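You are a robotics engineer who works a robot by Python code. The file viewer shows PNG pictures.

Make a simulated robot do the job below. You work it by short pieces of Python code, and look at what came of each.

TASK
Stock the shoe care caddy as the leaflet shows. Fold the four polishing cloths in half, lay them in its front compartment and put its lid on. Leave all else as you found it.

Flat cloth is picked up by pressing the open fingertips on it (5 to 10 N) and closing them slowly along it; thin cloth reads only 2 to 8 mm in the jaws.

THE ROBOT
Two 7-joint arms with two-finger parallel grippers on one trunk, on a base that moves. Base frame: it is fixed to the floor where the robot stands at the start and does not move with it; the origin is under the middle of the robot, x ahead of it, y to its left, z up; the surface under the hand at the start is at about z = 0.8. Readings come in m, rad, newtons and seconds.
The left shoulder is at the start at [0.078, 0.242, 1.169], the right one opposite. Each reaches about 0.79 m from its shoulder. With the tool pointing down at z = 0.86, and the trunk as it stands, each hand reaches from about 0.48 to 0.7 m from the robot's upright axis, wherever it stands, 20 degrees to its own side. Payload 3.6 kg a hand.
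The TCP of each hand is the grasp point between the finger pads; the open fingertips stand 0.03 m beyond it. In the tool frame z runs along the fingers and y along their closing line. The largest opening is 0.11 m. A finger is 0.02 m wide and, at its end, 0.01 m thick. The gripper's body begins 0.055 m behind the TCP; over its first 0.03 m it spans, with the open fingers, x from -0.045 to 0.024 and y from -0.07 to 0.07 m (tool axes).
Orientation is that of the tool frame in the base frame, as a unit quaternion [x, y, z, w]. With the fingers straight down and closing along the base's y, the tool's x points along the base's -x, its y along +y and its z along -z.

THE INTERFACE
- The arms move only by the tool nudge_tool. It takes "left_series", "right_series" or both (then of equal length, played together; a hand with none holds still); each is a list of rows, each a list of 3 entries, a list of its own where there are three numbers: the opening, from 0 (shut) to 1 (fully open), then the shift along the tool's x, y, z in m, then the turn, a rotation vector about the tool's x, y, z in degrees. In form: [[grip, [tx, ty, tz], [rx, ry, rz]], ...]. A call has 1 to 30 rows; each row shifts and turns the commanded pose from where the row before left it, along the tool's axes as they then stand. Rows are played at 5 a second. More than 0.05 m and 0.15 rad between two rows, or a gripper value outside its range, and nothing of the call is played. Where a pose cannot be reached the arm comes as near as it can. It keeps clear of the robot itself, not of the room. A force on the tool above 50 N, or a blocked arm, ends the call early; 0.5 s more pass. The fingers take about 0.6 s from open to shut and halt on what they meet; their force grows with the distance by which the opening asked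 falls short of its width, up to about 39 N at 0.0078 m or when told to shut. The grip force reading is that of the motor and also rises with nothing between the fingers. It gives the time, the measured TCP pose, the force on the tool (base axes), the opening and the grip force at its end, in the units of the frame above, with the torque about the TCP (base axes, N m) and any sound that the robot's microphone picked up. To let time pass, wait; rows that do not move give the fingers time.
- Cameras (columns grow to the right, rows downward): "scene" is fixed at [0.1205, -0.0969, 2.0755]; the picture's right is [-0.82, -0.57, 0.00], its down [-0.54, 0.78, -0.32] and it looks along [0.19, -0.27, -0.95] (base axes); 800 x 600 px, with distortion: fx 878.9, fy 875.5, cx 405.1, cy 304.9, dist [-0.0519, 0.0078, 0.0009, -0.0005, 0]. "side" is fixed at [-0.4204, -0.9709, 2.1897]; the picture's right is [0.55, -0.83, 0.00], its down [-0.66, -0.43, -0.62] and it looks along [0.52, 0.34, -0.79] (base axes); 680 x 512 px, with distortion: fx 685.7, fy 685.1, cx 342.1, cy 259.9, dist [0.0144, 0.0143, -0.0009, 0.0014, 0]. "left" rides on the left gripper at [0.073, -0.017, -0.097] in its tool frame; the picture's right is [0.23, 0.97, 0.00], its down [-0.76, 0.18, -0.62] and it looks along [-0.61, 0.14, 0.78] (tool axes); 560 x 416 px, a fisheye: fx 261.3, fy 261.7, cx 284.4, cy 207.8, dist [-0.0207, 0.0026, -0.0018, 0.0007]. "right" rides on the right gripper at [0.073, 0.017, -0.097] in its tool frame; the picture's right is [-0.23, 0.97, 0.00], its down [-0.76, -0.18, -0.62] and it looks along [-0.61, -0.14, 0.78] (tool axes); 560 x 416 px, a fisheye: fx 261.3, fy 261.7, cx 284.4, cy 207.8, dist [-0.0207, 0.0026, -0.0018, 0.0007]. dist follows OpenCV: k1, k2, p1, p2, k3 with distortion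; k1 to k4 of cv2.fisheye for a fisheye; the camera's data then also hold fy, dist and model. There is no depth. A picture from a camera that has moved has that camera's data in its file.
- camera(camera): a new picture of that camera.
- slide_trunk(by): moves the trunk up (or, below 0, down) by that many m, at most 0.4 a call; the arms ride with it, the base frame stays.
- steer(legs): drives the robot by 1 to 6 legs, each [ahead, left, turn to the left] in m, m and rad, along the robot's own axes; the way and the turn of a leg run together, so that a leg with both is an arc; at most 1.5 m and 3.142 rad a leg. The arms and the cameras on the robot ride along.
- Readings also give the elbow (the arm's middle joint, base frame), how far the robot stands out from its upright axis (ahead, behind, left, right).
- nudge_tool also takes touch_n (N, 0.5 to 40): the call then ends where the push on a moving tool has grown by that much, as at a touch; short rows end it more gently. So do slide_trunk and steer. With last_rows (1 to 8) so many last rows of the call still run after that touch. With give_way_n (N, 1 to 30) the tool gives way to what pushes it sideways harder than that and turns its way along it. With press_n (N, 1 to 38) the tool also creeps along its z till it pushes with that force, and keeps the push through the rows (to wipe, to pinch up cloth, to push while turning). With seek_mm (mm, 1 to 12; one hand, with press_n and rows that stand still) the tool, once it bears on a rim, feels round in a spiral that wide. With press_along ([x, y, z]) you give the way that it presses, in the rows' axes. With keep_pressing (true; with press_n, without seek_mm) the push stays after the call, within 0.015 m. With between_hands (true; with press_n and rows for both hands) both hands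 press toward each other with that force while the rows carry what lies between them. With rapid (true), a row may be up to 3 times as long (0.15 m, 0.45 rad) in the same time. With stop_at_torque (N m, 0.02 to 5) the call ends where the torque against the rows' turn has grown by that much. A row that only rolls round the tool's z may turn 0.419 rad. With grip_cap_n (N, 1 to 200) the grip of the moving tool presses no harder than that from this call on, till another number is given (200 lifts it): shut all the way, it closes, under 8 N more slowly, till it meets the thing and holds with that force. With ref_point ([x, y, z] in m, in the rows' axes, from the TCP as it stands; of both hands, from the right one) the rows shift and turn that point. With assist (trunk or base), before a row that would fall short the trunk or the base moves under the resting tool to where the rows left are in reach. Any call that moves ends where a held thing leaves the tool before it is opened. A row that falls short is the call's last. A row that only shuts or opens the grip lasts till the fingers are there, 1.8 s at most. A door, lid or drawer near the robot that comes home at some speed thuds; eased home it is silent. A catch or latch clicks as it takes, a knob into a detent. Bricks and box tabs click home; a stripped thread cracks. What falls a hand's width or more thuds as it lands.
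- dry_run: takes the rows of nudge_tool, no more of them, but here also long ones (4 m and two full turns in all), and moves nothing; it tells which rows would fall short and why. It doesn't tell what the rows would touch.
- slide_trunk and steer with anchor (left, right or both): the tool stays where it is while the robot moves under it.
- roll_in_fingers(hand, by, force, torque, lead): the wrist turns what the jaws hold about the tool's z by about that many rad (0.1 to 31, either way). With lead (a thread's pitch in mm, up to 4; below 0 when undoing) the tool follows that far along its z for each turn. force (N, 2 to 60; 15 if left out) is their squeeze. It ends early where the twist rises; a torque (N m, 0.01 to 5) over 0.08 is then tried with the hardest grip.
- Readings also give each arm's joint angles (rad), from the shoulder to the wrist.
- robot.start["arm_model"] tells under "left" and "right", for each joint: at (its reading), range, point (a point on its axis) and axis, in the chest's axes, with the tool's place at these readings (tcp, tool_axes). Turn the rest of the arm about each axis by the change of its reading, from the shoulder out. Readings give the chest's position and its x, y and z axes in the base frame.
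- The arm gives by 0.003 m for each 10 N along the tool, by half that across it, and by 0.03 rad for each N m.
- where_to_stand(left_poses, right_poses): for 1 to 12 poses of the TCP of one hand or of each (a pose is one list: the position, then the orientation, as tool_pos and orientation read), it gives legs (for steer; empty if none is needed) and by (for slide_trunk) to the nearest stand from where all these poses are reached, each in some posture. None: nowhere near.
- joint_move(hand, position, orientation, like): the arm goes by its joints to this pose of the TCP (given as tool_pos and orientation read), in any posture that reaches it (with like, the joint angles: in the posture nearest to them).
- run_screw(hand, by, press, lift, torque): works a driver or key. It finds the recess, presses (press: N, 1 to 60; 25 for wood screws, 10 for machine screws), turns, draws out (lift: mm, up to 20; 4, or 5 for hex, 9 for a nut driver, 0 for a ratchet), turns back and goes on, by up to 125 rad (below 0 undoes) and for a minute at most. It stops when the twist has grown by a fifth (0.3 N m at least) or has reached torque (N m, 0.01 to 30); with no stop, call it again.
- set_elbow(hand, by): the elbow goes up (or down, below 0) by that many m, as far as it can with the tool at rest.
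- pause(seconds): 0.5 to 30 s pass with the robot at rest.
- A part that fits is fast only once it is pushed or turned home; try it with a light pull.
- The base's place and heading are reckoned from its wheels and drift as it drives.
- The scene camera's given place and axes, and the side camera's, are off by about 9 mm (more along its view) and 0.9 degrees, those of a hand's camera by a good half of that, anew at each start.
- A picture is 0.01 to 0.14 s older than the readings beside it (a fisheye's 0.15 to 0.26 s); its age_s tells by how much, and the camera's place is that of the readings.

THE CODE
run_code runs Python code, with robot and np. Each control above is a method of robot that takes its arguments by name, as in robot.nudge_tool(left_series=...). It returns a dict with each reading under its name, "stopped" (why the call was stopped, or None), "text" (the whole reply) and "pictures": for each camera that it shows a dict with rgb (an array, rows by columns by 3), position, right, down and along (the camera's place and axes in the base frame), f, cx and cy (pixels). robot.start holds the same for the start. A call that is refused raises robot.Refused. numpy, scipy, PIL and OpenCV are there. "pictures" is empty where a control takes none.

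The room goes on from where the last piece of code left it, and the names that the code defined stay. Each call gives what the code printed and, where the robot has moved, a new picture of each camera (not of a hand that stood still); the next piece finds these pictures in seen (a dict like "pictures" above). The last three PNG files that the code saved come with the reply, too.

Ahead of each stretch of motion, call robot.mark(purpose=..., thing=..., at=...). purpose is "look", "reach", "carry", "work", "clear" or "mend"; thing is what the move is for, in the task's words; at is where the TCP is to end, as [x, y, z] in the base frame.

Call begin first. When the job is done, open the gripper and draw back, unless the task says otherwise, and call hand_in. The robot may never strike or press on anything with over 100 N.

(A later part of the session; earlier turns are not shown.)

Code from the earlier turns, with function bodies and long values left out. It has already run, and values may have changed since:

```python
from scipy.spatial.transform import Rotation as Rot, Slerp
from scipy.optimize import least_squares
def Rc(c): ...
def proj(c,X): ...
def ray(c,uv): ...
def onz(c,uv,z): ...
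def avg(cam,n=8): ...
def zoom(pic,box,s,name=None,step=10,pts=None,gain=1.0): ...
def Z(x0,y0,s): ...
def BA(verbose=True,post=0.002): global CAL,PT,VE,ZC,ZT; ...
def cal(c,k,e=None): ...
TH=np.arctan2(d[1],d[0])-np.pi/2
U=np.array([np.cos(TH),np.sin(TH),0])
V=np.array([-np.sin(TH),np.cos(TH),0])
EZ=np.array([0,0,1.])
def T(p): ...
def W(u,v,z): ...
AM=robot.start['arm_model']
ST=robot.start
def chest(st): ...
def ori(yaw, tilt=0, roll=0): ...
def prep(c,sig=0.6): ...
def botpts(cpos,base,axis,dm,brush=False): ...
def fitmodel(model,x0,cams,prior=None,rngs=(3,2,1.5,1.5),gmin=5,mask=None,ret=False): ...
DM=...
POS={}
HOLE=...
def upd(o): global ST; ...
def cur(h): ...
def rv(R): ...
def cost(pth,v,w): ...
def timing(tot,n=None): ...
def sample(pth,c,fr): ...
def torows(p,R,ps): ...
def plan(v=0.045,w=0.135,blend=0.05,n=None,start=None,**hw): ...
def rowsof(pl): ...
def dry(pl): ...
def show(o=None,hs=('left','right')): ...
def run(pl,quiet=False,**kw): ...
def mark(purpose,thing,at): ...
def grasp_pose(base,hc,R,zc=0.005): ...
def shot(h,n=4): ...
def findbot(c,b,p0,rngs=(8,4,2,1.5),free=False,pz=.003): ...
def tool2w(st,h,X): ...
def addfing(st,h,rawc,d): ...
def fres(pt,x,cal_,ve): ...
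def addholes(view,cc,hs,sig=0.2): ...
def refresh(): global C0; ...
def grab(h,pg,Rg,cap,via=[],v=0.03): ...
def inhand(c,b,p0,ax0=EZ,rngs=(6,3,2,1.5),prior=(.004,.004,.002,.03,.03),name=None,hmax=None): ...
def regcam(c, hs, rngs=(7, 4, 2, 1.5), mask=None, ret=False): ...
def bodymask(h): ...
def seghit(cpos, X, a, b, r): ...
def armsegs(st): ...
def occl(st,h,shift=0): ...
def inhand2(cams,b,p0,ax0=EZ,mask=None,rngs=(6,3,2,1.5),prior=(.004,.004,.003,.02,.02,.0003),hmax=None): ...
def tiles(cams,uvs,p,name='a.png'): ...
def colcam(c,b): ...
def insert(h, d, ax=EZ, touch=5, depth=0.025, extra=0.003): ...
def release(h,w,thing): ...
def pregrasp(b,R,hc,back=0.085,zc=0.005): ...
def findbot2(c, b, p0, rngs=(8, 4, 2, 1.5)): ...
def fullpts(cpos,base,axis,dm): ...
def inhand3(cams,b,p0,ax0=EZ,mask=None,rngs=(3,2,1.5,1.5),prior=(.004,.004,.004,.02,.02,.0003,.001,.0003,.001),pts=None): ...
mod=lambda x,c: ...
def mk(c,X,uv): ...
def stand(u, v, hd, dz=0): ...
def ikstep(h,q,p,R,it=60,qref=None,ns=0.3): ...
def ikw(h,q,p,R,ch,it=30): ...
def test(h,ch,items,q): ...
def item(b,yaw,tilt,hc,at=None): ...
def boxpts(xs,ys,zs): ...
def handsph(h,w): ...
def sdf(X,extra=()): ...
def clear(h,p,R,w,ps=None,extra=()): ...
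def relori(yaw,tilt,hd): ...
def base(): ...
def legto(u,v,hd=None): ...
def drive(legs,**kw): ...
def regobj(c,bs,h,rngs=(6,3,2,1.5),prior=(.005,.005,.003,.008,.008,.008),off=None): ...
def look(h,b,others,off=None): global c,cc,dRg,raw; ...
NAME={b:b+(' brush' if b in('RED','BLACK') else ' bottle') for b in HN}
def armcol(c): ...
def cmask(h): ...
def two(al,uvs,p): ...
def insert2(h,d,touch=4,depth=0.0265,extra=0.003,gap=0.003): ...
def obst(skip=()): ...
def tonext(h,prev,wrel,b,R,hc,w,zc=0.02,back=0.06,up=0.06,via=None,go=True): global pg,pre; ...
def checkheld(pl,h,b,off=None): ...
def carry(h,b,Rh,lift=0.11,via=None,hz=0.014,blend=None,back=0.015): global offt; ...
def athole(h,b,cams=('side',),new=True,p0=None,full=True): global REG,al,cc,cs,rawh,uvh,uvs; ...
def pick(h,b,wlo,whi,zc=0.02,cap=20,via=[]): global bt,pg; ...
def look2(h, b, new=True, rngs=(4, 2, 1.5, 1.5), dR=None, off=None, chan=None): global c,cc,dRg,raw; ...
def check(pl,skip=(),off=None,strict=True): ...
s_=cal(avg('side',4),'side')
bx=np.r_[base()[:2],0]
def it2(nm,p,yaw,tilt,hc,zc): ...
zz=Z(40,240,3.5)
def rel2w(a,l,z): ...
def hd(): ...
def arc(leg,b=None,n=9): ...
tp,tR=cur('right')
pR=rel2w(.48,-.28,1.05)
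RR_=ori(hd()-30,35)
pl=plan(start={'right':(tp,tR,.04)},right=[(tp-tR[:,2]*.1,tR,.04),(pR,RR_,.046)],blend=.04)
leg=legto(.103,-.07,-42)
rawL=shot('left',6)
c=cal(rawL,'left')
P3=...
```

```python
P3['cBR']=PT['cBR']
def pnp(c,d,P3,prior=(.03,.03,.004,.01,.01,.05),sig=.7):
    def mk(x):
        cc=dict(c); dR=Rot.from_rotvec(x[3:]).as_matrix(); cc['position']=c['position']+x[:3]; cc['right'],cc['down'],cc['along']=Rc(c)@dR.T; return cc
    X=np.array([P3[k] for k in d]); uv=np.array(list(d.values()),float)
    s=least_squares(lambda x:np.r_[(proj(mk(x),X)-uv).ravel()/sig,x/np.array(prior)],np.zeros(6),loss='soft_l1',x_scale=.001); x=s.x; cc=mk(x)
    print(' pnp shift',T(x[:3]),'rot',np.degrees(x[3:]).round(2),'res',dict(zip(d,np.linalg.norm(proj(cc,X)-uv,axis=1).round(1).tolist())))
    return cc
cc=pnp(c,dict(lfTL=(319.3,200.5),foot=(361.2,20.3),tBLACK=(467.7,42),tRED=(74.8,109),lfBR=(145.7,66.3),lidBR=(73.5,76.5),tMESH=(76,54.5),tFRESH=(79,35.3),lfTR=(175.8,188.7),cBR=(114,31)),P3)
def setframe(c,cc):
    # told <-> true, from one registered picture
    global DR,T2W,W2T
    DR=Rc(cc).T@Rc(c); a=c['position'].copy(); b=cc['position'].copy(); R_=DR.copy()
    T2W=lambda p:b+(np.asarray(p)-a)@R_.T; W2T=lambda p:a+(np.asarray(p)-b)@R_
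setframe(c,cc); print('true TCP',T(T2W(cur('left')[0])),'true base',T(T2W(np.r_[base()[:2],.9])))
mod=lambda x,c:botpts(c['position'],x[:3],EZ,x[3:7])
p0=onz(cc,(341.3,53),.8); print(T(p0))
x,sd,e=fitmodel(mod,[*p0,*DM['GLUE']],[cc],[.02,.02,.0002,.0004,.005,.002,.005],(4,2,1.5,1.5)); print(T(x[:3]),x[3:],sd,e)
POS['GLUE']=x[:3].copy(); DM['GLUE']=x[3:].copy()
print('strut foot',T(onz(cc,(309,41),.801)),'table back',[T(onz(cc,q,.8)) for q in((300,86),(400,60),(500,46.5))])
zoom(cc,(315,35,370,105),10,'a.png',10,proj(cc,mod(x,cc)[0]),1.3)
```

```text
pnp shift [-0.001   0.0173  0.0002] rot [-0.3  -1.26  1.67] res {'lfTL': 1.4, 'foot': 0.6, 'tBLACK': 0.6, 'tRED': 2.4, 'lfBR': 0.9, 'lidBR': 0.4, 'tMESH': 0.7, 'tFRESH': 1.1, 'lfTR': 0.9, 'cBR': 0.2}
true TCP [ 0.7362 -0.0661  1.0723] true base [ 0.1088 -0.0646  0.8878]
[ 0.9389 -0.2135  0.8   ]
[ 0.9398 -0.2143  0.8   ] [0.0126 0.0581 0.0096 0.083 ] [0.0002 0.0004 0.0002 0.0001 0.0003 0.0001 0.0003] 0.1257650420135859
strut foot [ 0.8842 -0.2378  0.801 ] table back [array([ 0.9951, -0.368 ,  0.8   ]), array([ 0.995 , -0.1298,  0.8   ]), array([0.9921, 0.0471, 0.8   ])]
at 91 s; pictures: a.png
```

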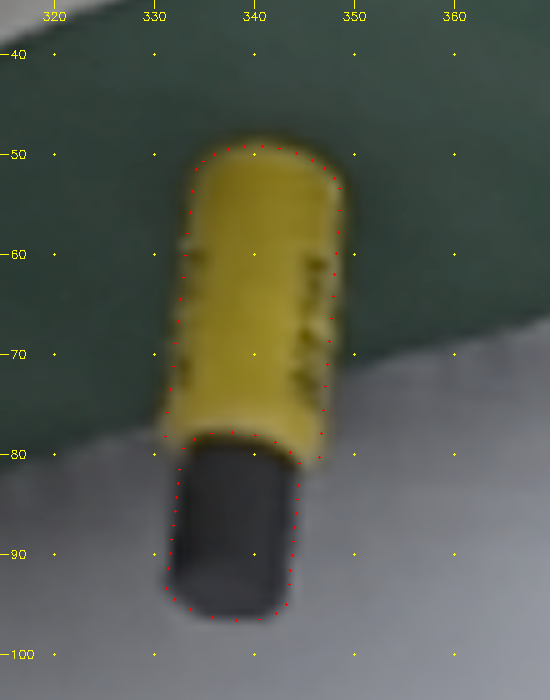

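```python
def setframe(c,cc,h):
    global DR,DZ,T2W,W2T
    DR=Rc(cc).T@Rc(c); DZ=Rot.from_rotvec([0,0,rv(DR)[2]]).as_matrix(); a=cur(h)[0].copy(); b=cc['position']+DR@(a-c['position']); R_=DZ.copy()
    T2W=lambda p:b+(np.asarray(p)-a)@R_.T; W2T=lambda p:a+(np.asarray(p)-b)@R_
setframe(c,cc,'left')
_sdf=sdf
def sdf(X,extra=()):
    out=_sdf(X,extra); u=X@U;v=X@V;z=X[:,2]
    out['strut']=np.hypot(np.maximum(0,np.maximum(u-(.886-(z-.8)*.2),z-1.0)),v+.238)+np.maximum(0,.7-u+(z-.8)*.56)
    return out
def check(pl,skip=(),verbose=False):
    ex=obst(skip); out={}
    for h in pl:
        q=ST[h+'_joint angles']; mn={}; mg_=9; em=0
        for p,R,g in pl[h]:
            q,e,mg,ps=ikw(h,q,p,R,chest(ST),14); mg_=min(mg_,mg); em=max(em,e)
            cl_=clear(h,T2W(p),DZ@R,max(g,.02),T2W(ps),ex)
            if verbose: print('   ',T(T2W(p)).round(3),q.round(2),'elb',T(T2W(ps[3])).round(2),{k:v for k,v in cl_.items() if v<.035})
            for k,v in cl_.items(): mn[k]=min(mn.get(k,9),v)
        print(' check',h,len(pl[h]),'rows; near',{k:v for k,v in mn.items() if v<.04},'ik err %.4f margin %.2f'%(em,mg_)); out[h]=min(mn.values()) if em<.002 else -1
    return min(out.values())
ex=obst(['GLUE'])
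for yaw in(-52,-58,-64):
    for tilt in(50,56,62):
        R=ori(yaw,tilt); p=grasp_pose(POS['GLUE'],.072,R,.016); q,e,mg,ps=ikw('left',ST['left_joint angles'],W2T(p),DZ.T@R,chest(ST),50)
        print(yaw,tilt,'e %.4f d %.3f'%(e,np.linalg.norm(ps[5]-ps[1])),q.round(2),{k:v for k,v in clear('left',p,R,.04,T2W(ps),ex).items() if v<.05})
```

```text
-52 50 e 0.0000 d 0.565 [ 1.23  0.83 -1.19  0.9   1.69 -0.59 -0.14] {'leaf': 0.0, 'wall': 0.022, 'strut': 0.013}
-52 56 e 0.0000 d 0.561 [ 1.2   0.86 -1.24  0.95  1.75 -0.41 -0.26] {'leaf': 0.01, 'wall': 0.022, 'table': 0.048, 'strut': 0.017}
-52 62 e 0.0000 d 0.559 [ 1.13  0.87 -1.18  0.96  1.87 -0.27 -0.47] {'leaf': 0.019, 'wall': 0.022, 'table': 0.032, 'BLACK': 0.035, 'strut': 0.021}
-58 50 e 0.0000 d 0.575 [ 1.2   0.79 -1.07  0.8   1.88 -0.7  -0.43] {'leaf': 0.015, 'wall': 0.021, 'strut': 0.02}
-58 56 e 0.0000 d 0.572 [ 1.13  0.81 -1.02  0.84  1.96 -0.58 -0.59] {'leaf': 0.025, 'wall': 0.021, 'table': 0.048, 'BLACK': 0.046, 'strut': 0.024}
-58 62 e 0.0000 d 0.571 [ 1.02  0.79 -0.85  0.85  2.02 -0.52 -0.77] {'leaf': 0.035, 'wall': 0.021, 'table': 0.032, 'BLACK': 0.025, 'strut': 0.03}
-64 50 e 0.0000 d 0.587 [ 1.2   0.73 -0.93  0.66  2.   -0.85 -0.66] {'leaf': 0.029, 'wall': 0.015, 'strut': 0.027}
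-64 56 e 0.0000 d 0.584 [ 1.12  0.74 -0.83  0.69  2.06 -0.78 -0.8 ] {'leaf': 0.039, 'wall': 0.019, 'table': 0.048, 'BLACK': 0.042, 'strut': 0.031}
-64 62 e 0.0000 d 0.584 [ 1.03  0.71 -0.66  0.7   2.1  -0.76 -0.95] {'leaf': 0.04, 'wall': 0.02, 'table': 0.032, 'PROOF': 0.047, 'BLACK': 0.021, 'strut': 0.031}
at 91 s; pictures: none, as the robot has not moved
```

```python
Rg=ori(-59,57); hc=.072; pgw=grasp_pose(POS['GLUE'],hc,Rg,.016); fw=Rg[:,2]*[1,1,0]; fw/=np.linalg.norm(fw)
prew=pgw-fw*.035+EZ*.045; Rt=DR.T@Rg
pl=plan(v=.035,left=[(W2T(W(.84,-.065,1.02)),None,None),(W2T(prew-fw*.03+EZ*.03),Rt,None),(W2T(prew),Rt,.04)],blend=[.05,.03])
m=check(pl,[],True); print(m)
if m>.015:
    mark('reach',NAME['GLUE'],W2T(pgw)); o=run(pl,touch_n=None) if False else run(pl)
    raw=shot('left',6); c=cal(raw,'left')
```

```text
[ 0.748 -0.066  1.066] [ 1.32  1.73 -1.15  2.13  1.66 -0.79  0.45] elb [0.52 0.31 1.19] {}
    [ 0.772 -0.066  1.054] [ 1.31  1.69 -1.18  2.03  1.68 -0.74  0.34] elb [0.53 0.3  1.19] {}
    [ 0.802 -0.066  1.039] [ 1.29  1.63 -1.21  1.9   1.75 -0.68  0.18] elb [0.54 0.29 1.18] {}
    [ 0.83  -0.071  1.023] [ 1.28  1.55 -1.22  1.77  1.82 -0.63  0.04] elb [0.56 0.27 1.17] {'leaf': 0.016}
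    [ 0.853 -0.086  1.005] [ 1.26  1.46 -1.23  1.64  1.86 -0.6  -0.07] elb [0.57 0.25 1.15] {'leaf': 0.017}
    [ 0.871 -0.108  0.987] [ 1.24  1.36 -1.23  1.53  1.87 -0.57 -0.14] elb [0.59 0.23 1.14] {'leaf': 0.021}
    [ 0.887 -0.13   0.969] [ 1.23  1.25 -1.22  1.41  1.9  -0.55 -0.22] elb [0.6  0.2  1.12] {'leaf': -0.007}
    [ 0.902 -0.152  0.949] [ 1.2   1.14 -1.19  1.27  1.94 -0.54 -0.32] elb [0.61 0.17 1.1 ] {'leaf': -0.009, 'BLACK': 0.029}
    [ 0.911 -0.166  0.934] [ 1.18  1.07 -1.16  1.18  1.96 -0.55 -0.38] elb [0.61 0.15 1.09] {'leaf': -0.007, 'BLACK': 0.033}
    [ 0.915 -0.173  0.926] [ 1.17  1.03 -1.13  1.13  1.97 -0.55 -0.41] elb [0.61 0.14 1.09] {'leaf': -0.001, 'GLUE': 0.03}
 check left 10 rows; near {'leaf': -0.009, 'wall': 0.039, 'GLUE': 0.03, 'BLACK': 0.029, 'strut': 0.037} ik err 0.0000 margin 0.39
-0.009
at 91 s; pictures: none, as the robot has not moved
```

```python
from scipy.optimize import minimize
sh=T2W(chest(ST)[0]+chest(ST)[1]@AM['left']['P'][1]); ex=obst([]); exg=obst(['GLUE'])
SP=handsph('left',.04)
def clr(s,ex):
    R=ori(s[3]*500,s[4]*500); p=W(*s[:3]); X=p+SP[:,:3]@R.T; wr=p-.19*R[:,2]; fa=wr+np.linspace(0,.12,4)[:,None]*((W(.6,.15,1.1)-wr)/np.linalg.norm(W(.6,.15,1.1)-wr))
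    X=np.vstack([X,fa]); r=np.r_[SP[:,3],np.full(4,.045)]
    return np.array([(d-r).min() for d in sdf(X,ex).values()]+[.022+(.583-np.linalg.norm(wr-sh))])
s0=np.r_[T(T2W(cur('left')[0])),-57/500,50/500]; s1=np.r_[T(pgw),-59/500,57/500]
def chain(x): return np.vstack([s0,x.reshape(-1,5),s1])
def obj(x):
    C=chain(x); tot=0
    for i in range(len(C)-1):
        for t in(.25,.5,.75,1):
            d=clr(C[i]*(1-t)+C[i+1]*t,exg); tot+=(np.maximum(0,.028-d)**2).sum()*60
    return tot+(np.diff(C,axis=0)**2).sum()+(np.diff(C,2,axis=0)**2).sum()*.5
x0=np.array([[.83,-.03,1.02,-62/500,52/500],[.90,-.07,.97,-68/500,52/500],[.92,-.13,.93,-66/500,54/500],[.925,-.17,.90,-62/500,56/500]]).ravel()
r=minimize(obj,x0,method='L-BFGS-B',options=dict(maxiter=60,eps=1e-5)); C=chain(r.x)
for s in C: print(s[:3].round(3),(s[3:]*500).round(1),clr(s,exg).min().round(3),list(sdf(np.zeros((1,3)),exg).keys()).__add__(['reach'])[clr(s,exg).argmin()])
```

```text
[ 0.736 -0.066  1.072] [-57.  50.] 0.079 leaf
[ 0.804 -0.059  1.021] [-52.9  42.5] 0.036 leaf
[ 0.867 -0.057  0.969] [-49.2  34.5] 0.036 leaf
[ 0.917 -0.079  0.923] [-45.   26.8] 0.03 leaf
[ 0.925 -0.128  0.892] [-46.1  32.8] 0.027 leaf
[ 0.933 -0.203  0.881] [-59.  57.] 0.021 wall
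at 91 s; pictures: none, as the robot has not moved
```

```python
prew=pgw-fw*.038+EZ*.006; s1=np.r_[T(prew),-59/500,54/500]; print(clr(s1,ex).round(3))
r=minimize(obj,C[1:5].ravel(),method='L-BFGS-B',options=dict(maxiter=60,eps=1e-5)); C=chain(r.x)
for s in C: print(s[:3].round(3),(s[3:]*500).round(1),clr(s,ex).min().round(3))
wps=[(W2T(W(*s[:3])),DR.T@ori(s[3]*500,s[4]*500),.04 if i==1 else None) for i,s in enumerate(C[1:])]
pl=plan(v=.028,w=.09,left=wps,blend=.02); m=check(pl,[],True); dry(pl)
```

```text
[0.016 0.04  0.058 0.106 0.173 0.219 0.27  0.179 0.02  0.26  0.585 0.035 0.034 0.057]
[ 0.736 -0.066  1.072] [-57.  50.] 0.079
[ 0.804 -0.058  1.02 ] [-51.   44.3] 0.035
[ 0.867 -0.056  0.969] [-44.8  38.3] 0.036
[ 0.916 -0.078  0.923] [-37.7  31.8] 0.028
[ 0.934 -0.126  0.886] [-40.1  35.2] 0.026
[ 0.913 -0.17   0.887] [-59.  54.] 0.016
    [ 0.745 -0.065  1.066] [ 1.32  1.73 -1.14  2.14  1.65 -0.83  0.49] elb [0.52 0.31 1.19] {}
    [ 0.762 -0.063  1.052] [ 1.3   1.69 -1.15  2.07  1.65 -0.85  0.48] elb [0.53 0.3  1.19] {}
    [ 0.783 -0.06   1.036] [ 1.29  1.63 -1.16  1.98  1.66 -0.87  0.47] elb [0.54 0.29 1.18] {}
    [ 0.805 -0.058  1.019] [ 1.28  1.58 -1.17  1.89  1.66 -0.89  0.45] elb [0.55 0.28 1.17] {'leaf': 0.033}
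    [ 0.826 -0.057  1.002] [ 1.27  1.52 -1.18  1.79  1.66 -0.92  0.44] elb [0.56 0.26 1.16] {'leaf': 0.033}
    [ 0.847 -0.056  0.985] [ 1.26  1.45 -1.18  1.68  1.67 -0.95  0.43] elb [0.58 0.25 1.15] {}
    [ 0.868 -0.058  0.967] [ 1.26  1.37 -1.19  1.56  1.67 -0.99  0.42] elb [0.59 0.23 1.14] {'leaf': 0.034}
    [ 0.888 -0.065  0.95 ] [ 1.27  1.28 -1.19  1.43  1.66 -1.04  0.44] elb [0.6  0.21 1.13] {'leaf': 0.027}
    [ 0.906 -0.074  0.932] [ 1.29  1.18 -1.2   1.28  1.65 -1.09  0.45] elb [0.61 0.18 1.12] {'leaf': 0.027}
    [ 0.92  -0.089  0.914] [ 1.29  1.08 -1.2   1.16  1.63 -1.07  0.42] elb [0.62 0.15 1.11] {'leaf': 0.028, 'BLACK': 0.033}
    [ 0.928 -0.11   0.899] [ 1.27  1.01 -1.19  1.07  1.61 -1.01  0.36] elb [0.62 0.13 1.1 ] {'leaf': 0.03, 'wall': 0.03, 'BLACK': 0.027}
    [ 0.93  -0.129  0.889] [ 1.26  0.96 -1.18  1.02  1.59 -0.94  0.29] elb [0.62 0.12 1.09] {'leaf': 0.028, 'wall': 0.028, 'GLUE': 0.033, 'BLACK': 0.032}
    [ 0.928 -0.137  0.887] [ 1.22  0.96 -1.15  1.03  1.61 -0.86  0.18] elb [0.62 0.12 1.09] {'leaf': 0.029, 'wall': 0.03, 'GLUE': 0.027, 'BLACK': 0.03}
    [ 0.925 -0.145  0.887] [ 1.18  0.97 -1.11  1.05  1.65 -0.78  0.06] elb [0.62 0.13 1.08] {'leaf': 0.027, 'wall': 0.032, 'GLUE': 0.023, 'BLACK': 0.03}
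    [ 0.921 -0.154  0.887] [ 1.13  0.97 -1.07  1.06  1.7  -0.72 -0.08] elb [0.61 0.13 1.07] {'leaf': 0.024, 'GLUE': 0.02, 'BLACK': 0.031}
    [ 0.917 -0.162  0.887] [ 1.09  0.96 -1.01  1.05  1.78 -0.67 -0.25] elb [0.61 0.13 1.07] {'leaf': 0.02, 'GLUE': 0.019, 'BLACK': 0.033}
    [ 0.915 -0.167  0.887] [ 1.05  0.95 -0.96  1.05  1.84 -0.65 -0.37] elb [0.61 0.13 1.06] {'leaf': 0.018, 'GLUE': 0.02}
    [ 0.913 -0.17   0.887] [ 1.03  0.94 -0.93  1.04  1.87 -0.65 -0.43] elb [0.61 0.13 1.06] {'leaf': 0.017, 'GLUE': 0.02, 'strut': 0.034}
 check left 18 rows; near {'leaf': 0.017, 'wall': 0.028, 'GLUE': 0.019, 'BLACK': 0.027, 'strut': 0.034} ik err 0.0000 margin 0.37
every row is in reach
at 91 s; pictures: scene, side
```

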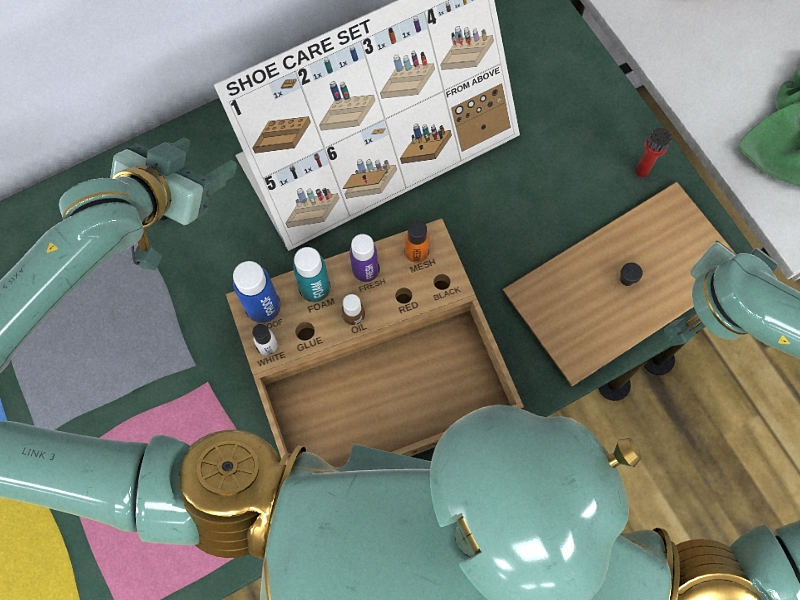

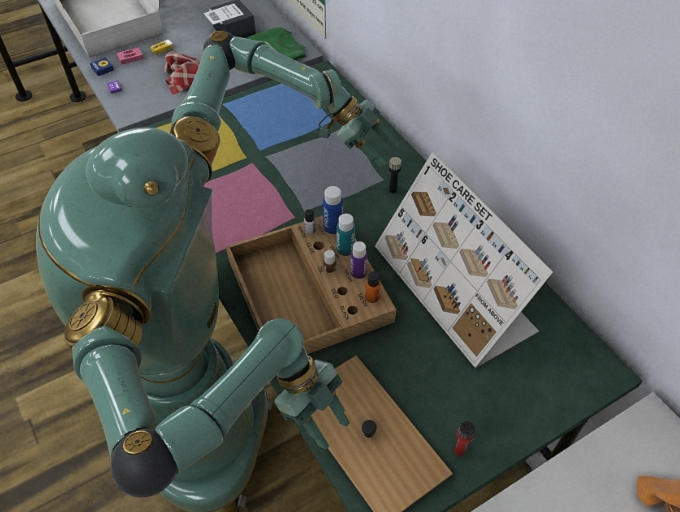

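```python
mark('reach',NAME['GLUE'],W2T(pgw))
o=run(plan(v=.032,w=.1,left=wps[:3],blend=.02)); print(T(T2W(ST['left_elbow'])))
raw=shot('left',4); c=cal(raw,'left')
def truecam(c,h):
    tp=cur(h)[0]; cc=dict(c); cc['position']=T2W(tp)+DR@(c['position']-tp); cc['right'],cc['down'],cc['along']=Rc(c)@DR.T; return cc
cc=truecam(c,'left')
zoom(cc,(0,0,560,300),2.2,'a.png',0,np.vstack([proj(cc,botpts(cc['position'],POS['GLUE'],EZ,DM['GLUE'])[0]),proj(cc,[P3['foot'],W(.8842,-.2378,.801),PT['lfBL']])]),1.3)
s_=cal(avg('scene',3),'scene'); tp,tR=cur('left'); S=handsph('left',.04)
zoom(s_,(40,0,320,220),4,'b.png',0,proj(s_,T2W(tp)+boxpts([-.045,.024],[-.07,.07],[-.055,-.085])@(DR@tR).T),1.3)
```

```text
t 93.8 stopped: None
  | left joints allow a turn about the tool's z of: [3.316, -2.443]
  left T [ 0.915  -0.1027  0.9213] F [0.0, 0.0, 0.1] Tq [0.03, -0.01, 0.0] w 0.0389 gf 0.0 elb [0.62  0.149 1.113] q [1.285, 1.122, -1.176, 1.196, 1.651, -1.112, 0.438]
  err left [0.0012 0.     0.0003] [-0.2   0.09  0.07]
[0.6152 0.165  1.1145]
at 94 s; pictures: scene, left, side, a.png, b.png
```

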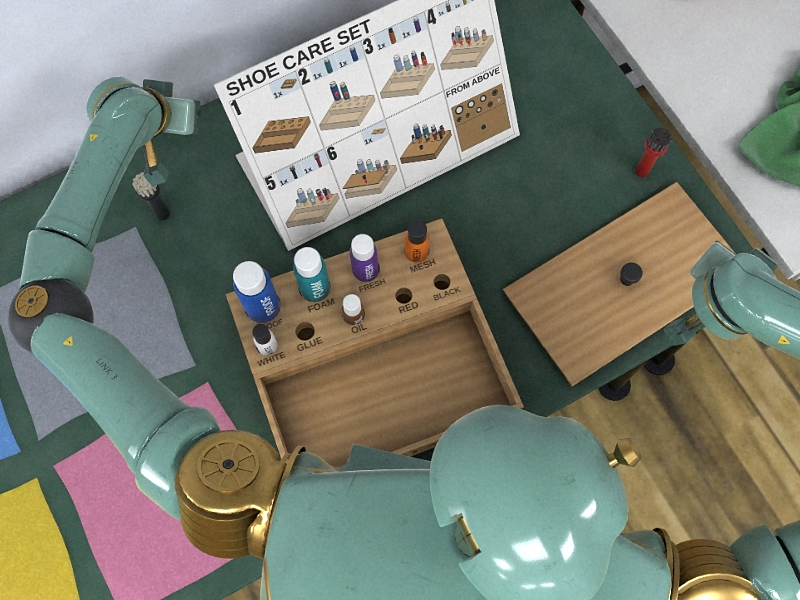

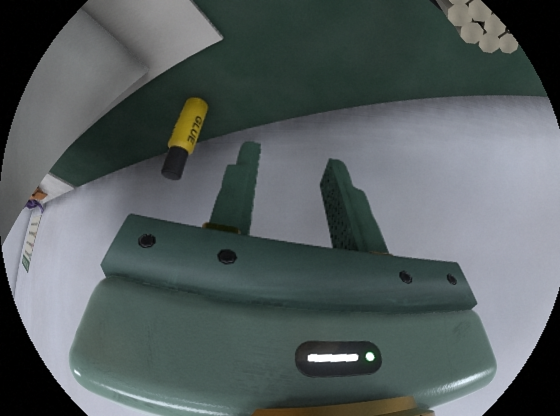

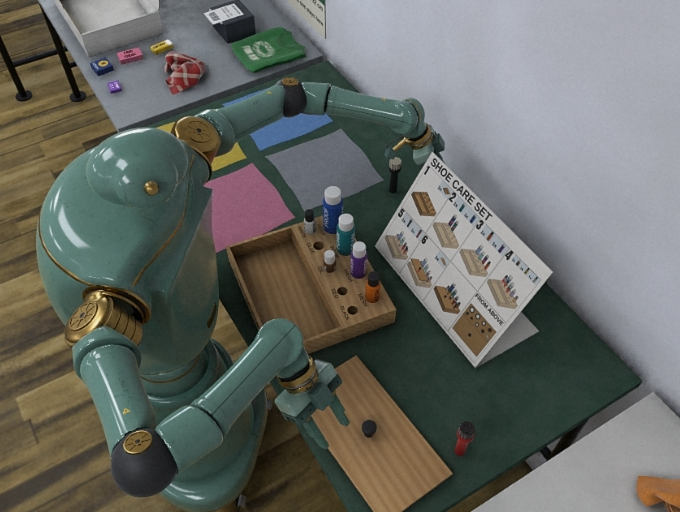

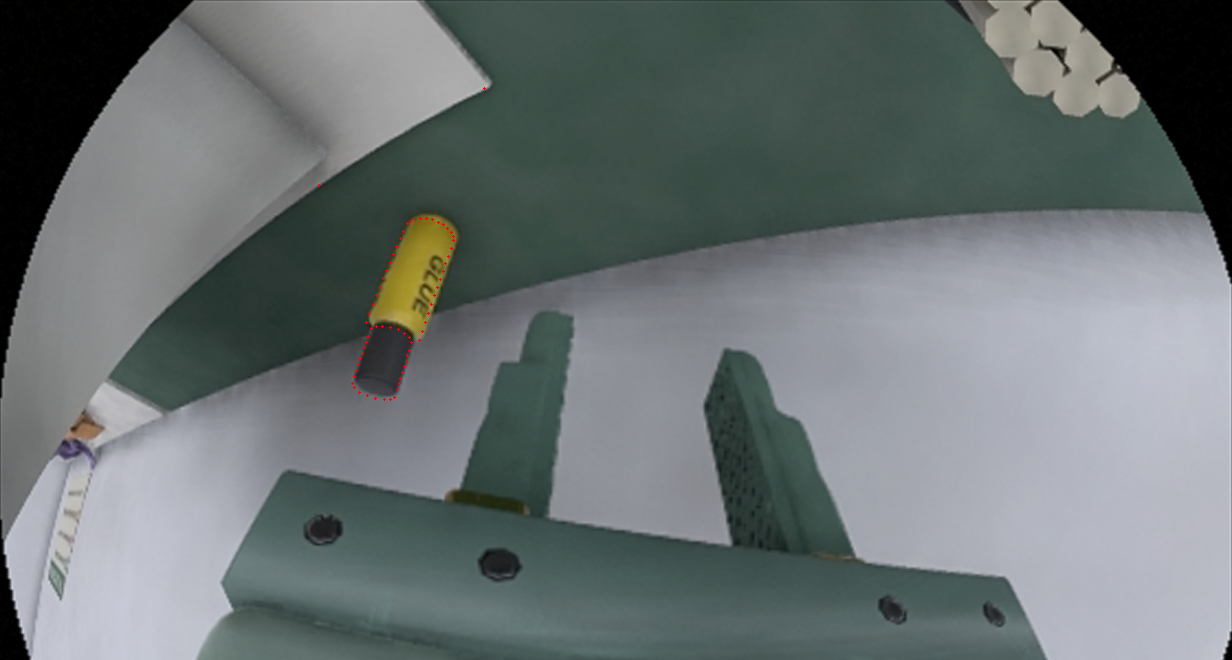

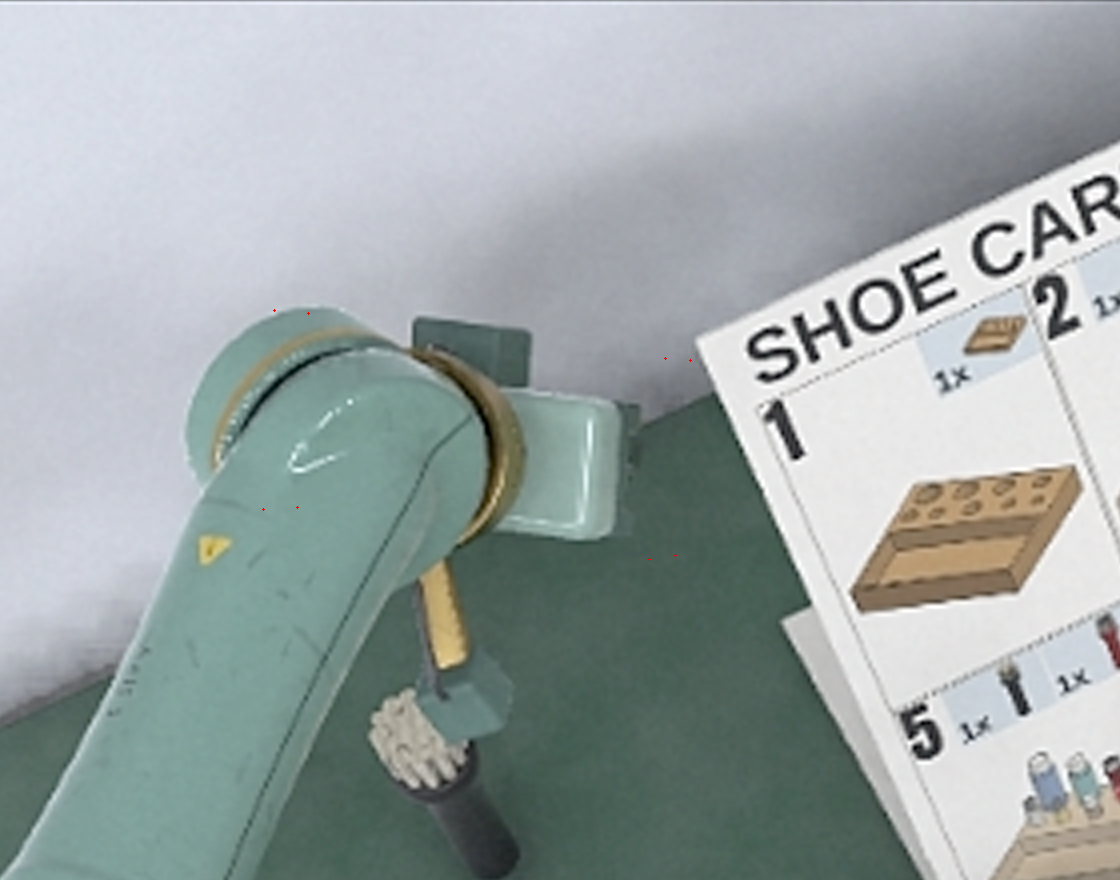

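```python
o=run(plan(v=.028,w=.11,left=wps[3:],blend=.025)); print(T(T2W(ST['left_elbow'])))
def look3(h,b,new=True,rngs=(4,2,1.5,1.5),chan=None,pts=None,pri=None):
    global raw,c,cc
    if new: raw=shot(h,6)
    c=cal(raw,h); cc=truecam(c,h)
    br=b in('RED','BLACK'); mod=lambda x,c:(pts or(lambda a,b_,c_,d:botpts(a,b_,c_,d,br)))(c['position'],x[:3],EZ,x[3:7])
    c2=dict(cc)
    if chan is not None: f=prep(cc); c2['_f']=np.stack([f@np.array(chan)]*2+[f.mean(2)*.4],-1)
    x,sd,e=fitmodel(mod,[*POS[b],*DM[b]],[c2],pri or[.003,.003,.003,.0004,.001,.0003,.001],rngs,gmin=3,mask=lambda c,X,uv:bodymask(h)(uv))
    print(' ',b,T(x[:3]-POS[b]),x[3:],sd[:3],round(e,2))
    m=proj(cc,POS[b]+EZ*.05)[0]; zoom(cc,(m[0]-90,m[1]-85,m[0]+90,m[1]+95),4,'a.png',0,proj(cc,mod(x,cc)[0]),1.3)
    return x
x=look3('left','GLUE',chan=(.4,.6,-1))
```

```text
t 96.0 stopped: None
  | left joints allow a turn about the tool's z of: [2.618, -4.014]
  left T [ 0.9086 -0.1949  0.8844] F [0.0, 0.6, 0.9] Tq [0.1, 0.0, -0.02] w 0.0389 gf 0.0 elb [0.612 0.115 1.058] q [1.051, 0.955, -0.983, 1.049, 1.897, -0.618, -0.438]
  err left [ 0.0004  0.0002 -0.0006] [-0.11 -0.02  0.01]
[0.6086 0.1315 1.0596]
  GLUE [-0.0028  0.0001  0.0004] [0.0124 0.0579 0.0098 0.0836] [0.0003 0.0015 0.0008] 0.15
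at 96 s; pictures: scene, left, side, a.png
```

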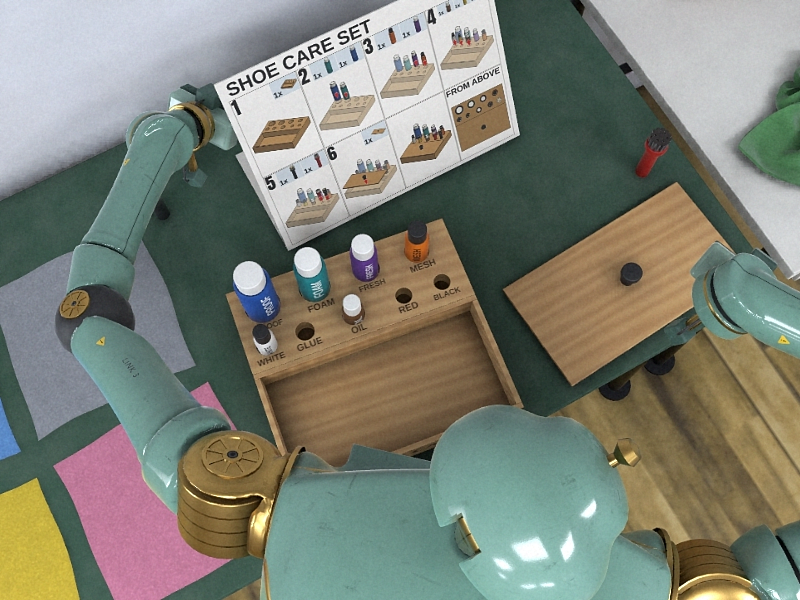

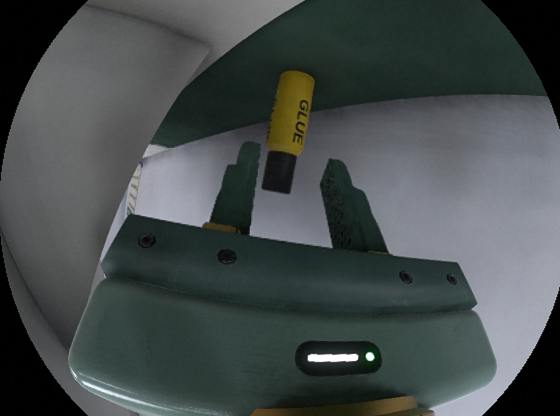

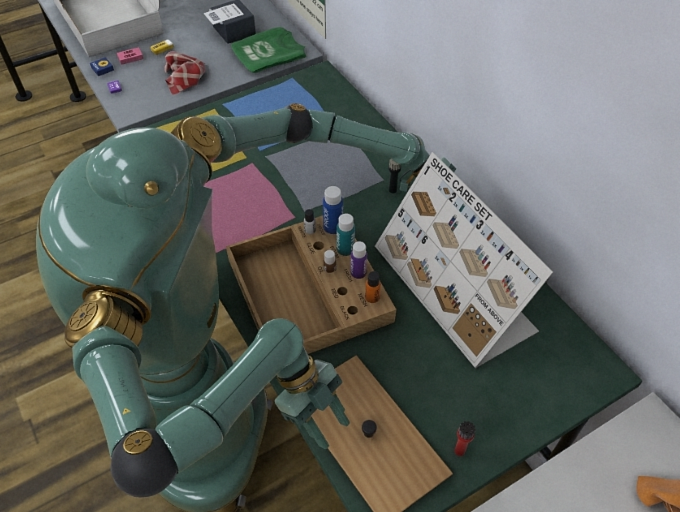

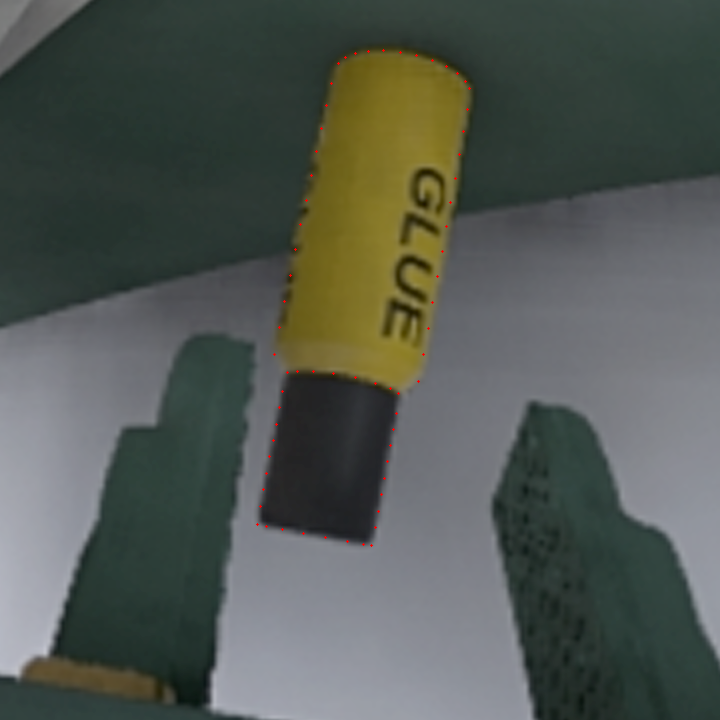

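```python
DM['GLUE']=np.array([.0125,.058,.0097,.0835]); gb=x[:3].copy(); Rg=ori(-59,55.5); hc=.0745
pgw=grasp_pose(gb,hc,Rg,.018); print(clear('left',pgw,Rg,.04,None,obst(['GLUE'])))
bt=W2T(gb); o=grab('left',W2T(pgw),DR.T@Rg,20,v=.02)
tp,tR=cur('left'); offt=tR.T@(bt-tp); print(offt)
# way out: the way in, a little higher
def inhandL(h,b,p0,pts=None,rngs=(4,2,1.5,1.5)):
    global raw,c,cc
    raw=shot(h,6); c=cal(raw,h); cc=truecam(c,h)
    p,ax,uvs=inhand3([cc],b,p0,mask=cmask(h),rngs=rngs,pts=pts); m=proj(cc,p+EZ*.04)[0]
    zoom(cc,(m[0]-90,m[1]-100,m[0]+90,m[1]+100),4,'a.png',0,uvs[0],1.3); return p,ax
p,ax=inhandL('left','GLUE',gb); print(T(p-gb),T(ax),'tool',(DR@tR).T@(p-T2W(tp)),(DR@tR).T@ax)
```

```text
{'leaf': 0.025, 'wall': 0.024, 'table': 0.053, 'PROOF': 0.163, 'FOAM': 0.189, 'FRESH': 0.223, 'MESH': 0.267, 'WHITE': 0.24, 'OIL': 0.271, 'RED': 0.568, 'BLACK': 0.048, 'strut': 0.026}
t 98.2 stopped: None
  | left joints allow a turn about the tool's z of: [2.443, -4.014]
  left T [ 0.923  -0.227   0.8834] F [0.3, 0.5, 0.8] Tq [0.1, 0.03, -0.06] w 0.0189 gf 16.7 elb [0.616 0.072 1.05 ] q [1.108, 0.815, -0.942, 0.859, 1.92, -0.66, -0.541]
  err left [-0.0004 -0.0001  0.    ] [ 0.26 -0.06 -0.22]
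[0.0607 0.0022 0.061 ]
 ddm [ 0.0001 -0.0003  0.0002 -0.0001] sd [0.0003 0.0012 0.0007 0.0019 0.0044] e 0.19
[0.0001 0.0015 0.0001] [0.0008 0.006  1.    ] tool [0.0617 0.0012 0.0595] [-0.8188  0.0051 -0.5741]
at 98 s; pictures: scene, left, side, a.png
```

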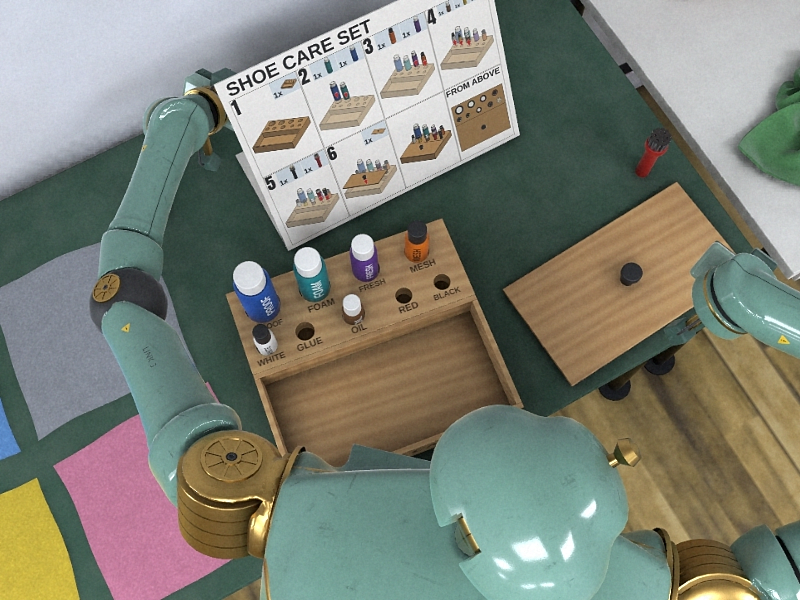

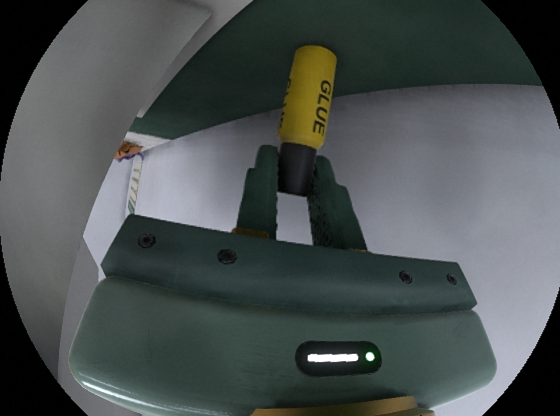

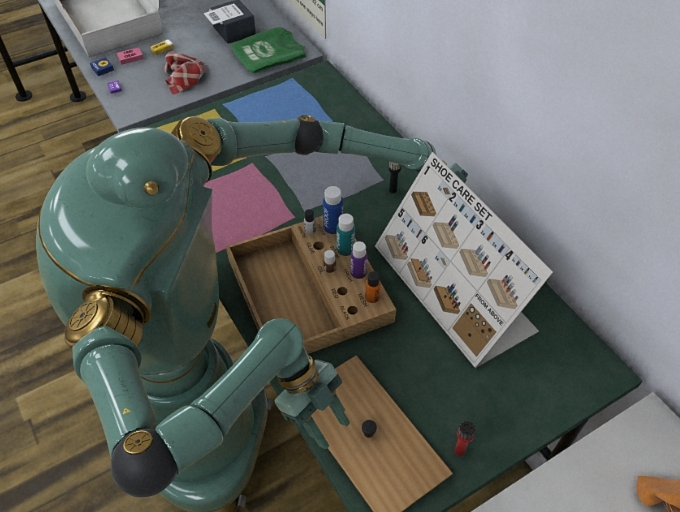

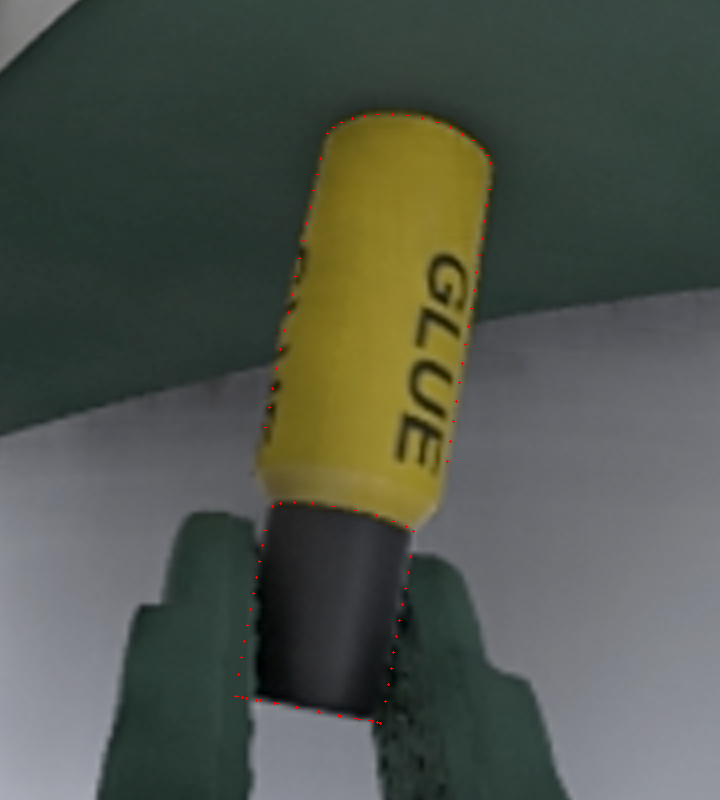

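```python
offt=(DR@tR).T@(p-T2W(tp)); AXT=(DR@tR).T@ax
def checkheld(pl,h,b):
    ex=obst([b]); mn={}; ps=pl[h]
    for (p0,R0,_),(p1,R1,_) in zip(ps[1:-1],ps[2:]):
        for t in(0,.33,.66,1):
            bp=T2W((p0+R0@offt)*(1-t)+(p1+R1@offt)*t); X=bp+np.linspace(DM[b][0],DM[b][3],5)[:,None]*(DZ@R0@AXT)
            for k,dd in sdf(X,ex).items(): mn[k]=min(mn.get(k,9),round(float(dd.min()-max(DM[b][0],DM[b][2] if k!='table' else 0)),3))
            q=T(bp)
            if .29<q[0]<.67 and -.38<q[1]<.04: mn['caddy']=min(mn.get('caddy',9),round(q[2]-ZC,3))
    print(' held near',{k:v for k,v in mn.items() if v<.04}); mn.pop('table'); return min(mn.values())
def wp(u,v,z,yaw=None,tilt=None,g=None,roll=0): return (W2T(W(u,v,z)),None if yaw is None else DR.T@ori(yaw,tilt,roll),g)
out=[wp(.928,-.195,.897,-58,55),wp(.934,-.128,.902,-42,37),wp(.916,-.08,.93,-38,32),wp(.867,-.058,.975,-45,38),wp(.74,-.055,1.06,-50,52)]
pl=plan(v=.034,w=.11,left=out,blend=.02); m=min(check(pl,['GLUE']),checkheld(pl,'left','GLUE'))
leg=legto(*T(W2T(W(.045,-.10,0)))[:2],-10-np.degrees(rv(DZ)[2])); print(leg,arc(leg)[::2].round(3))
if m>.015:
    mark('carry',NAME['GLUE'],W2T(HOLE['GLUE']+EZ*.058)); o=run(pl)
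    if not o['stopped']: o=drive([leg])
```

```text
check left 15 rows; near {'leaf': 0.022, 'wall': 0.026, 'BLACK': 0.033, 'strut': 0.032} ik err 0.0000 margin 0.30
 held near {'table': 0.012, 'BLACK': 0.034}
[-0.0393084681280812, -0.05796133994132942, 0.5535846632316221] [[  0.103  -0.067 -43.392]
 [  0.086  -0.072 -35.462]
 [  0.071  -0.079 -27.533]
 [  0.056  -0.088 -19.603]
 [  0.042  -0.1   -11.674]]
t 101.7 stopped: None
  | left joints allow a turn about the tool's z of: [3.665, -2.269]
  left T [ 0.7374 -0.075   1.0584] F [0.3, 0.5, 0.4] Tq [0.09, 0.04, -0.06] w 0.0187 gf 19.2 elb [0.518 0.302 1.199] q [1.285, 1.784, -1.162, 2.218, 1.449, -0.761, 0.714]
  err left [-0.0009 -0.0001  0.0001] [ 0.1   0.16 -0.02]
t 103.7 stopped: None
  left T [0.5827 0.2315 1.0581] F [-0.2, 0.6, 0.5] Tq [0.05, 0.07, -0.05] w 0.0187 gf 19.3 elb [0.196 0.433 1.199] q [1.285, 1.784, -1.164, 2.22, 1.435, -0.754, 0.717]
  right T [ 0.4652 -0.4656  1.05  ] F [-0.4, -0.1, 0.0] Tq [0.0, -0.05, 0.03] w 0.0462 gf 0.1 elb [ 0.21  -0.62   1.258] q [2.229, 0.942, -2.016, 2.239, -2.531, 1.815, -1.897]
 base [ 0.0451 -0.1009  0.    ] -11.19 [0.0448, -0.1438, 1.1735] [0.52, 0.31, 0.62, 0.55]
at 104 s; pictures: scene, right, left, side
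```

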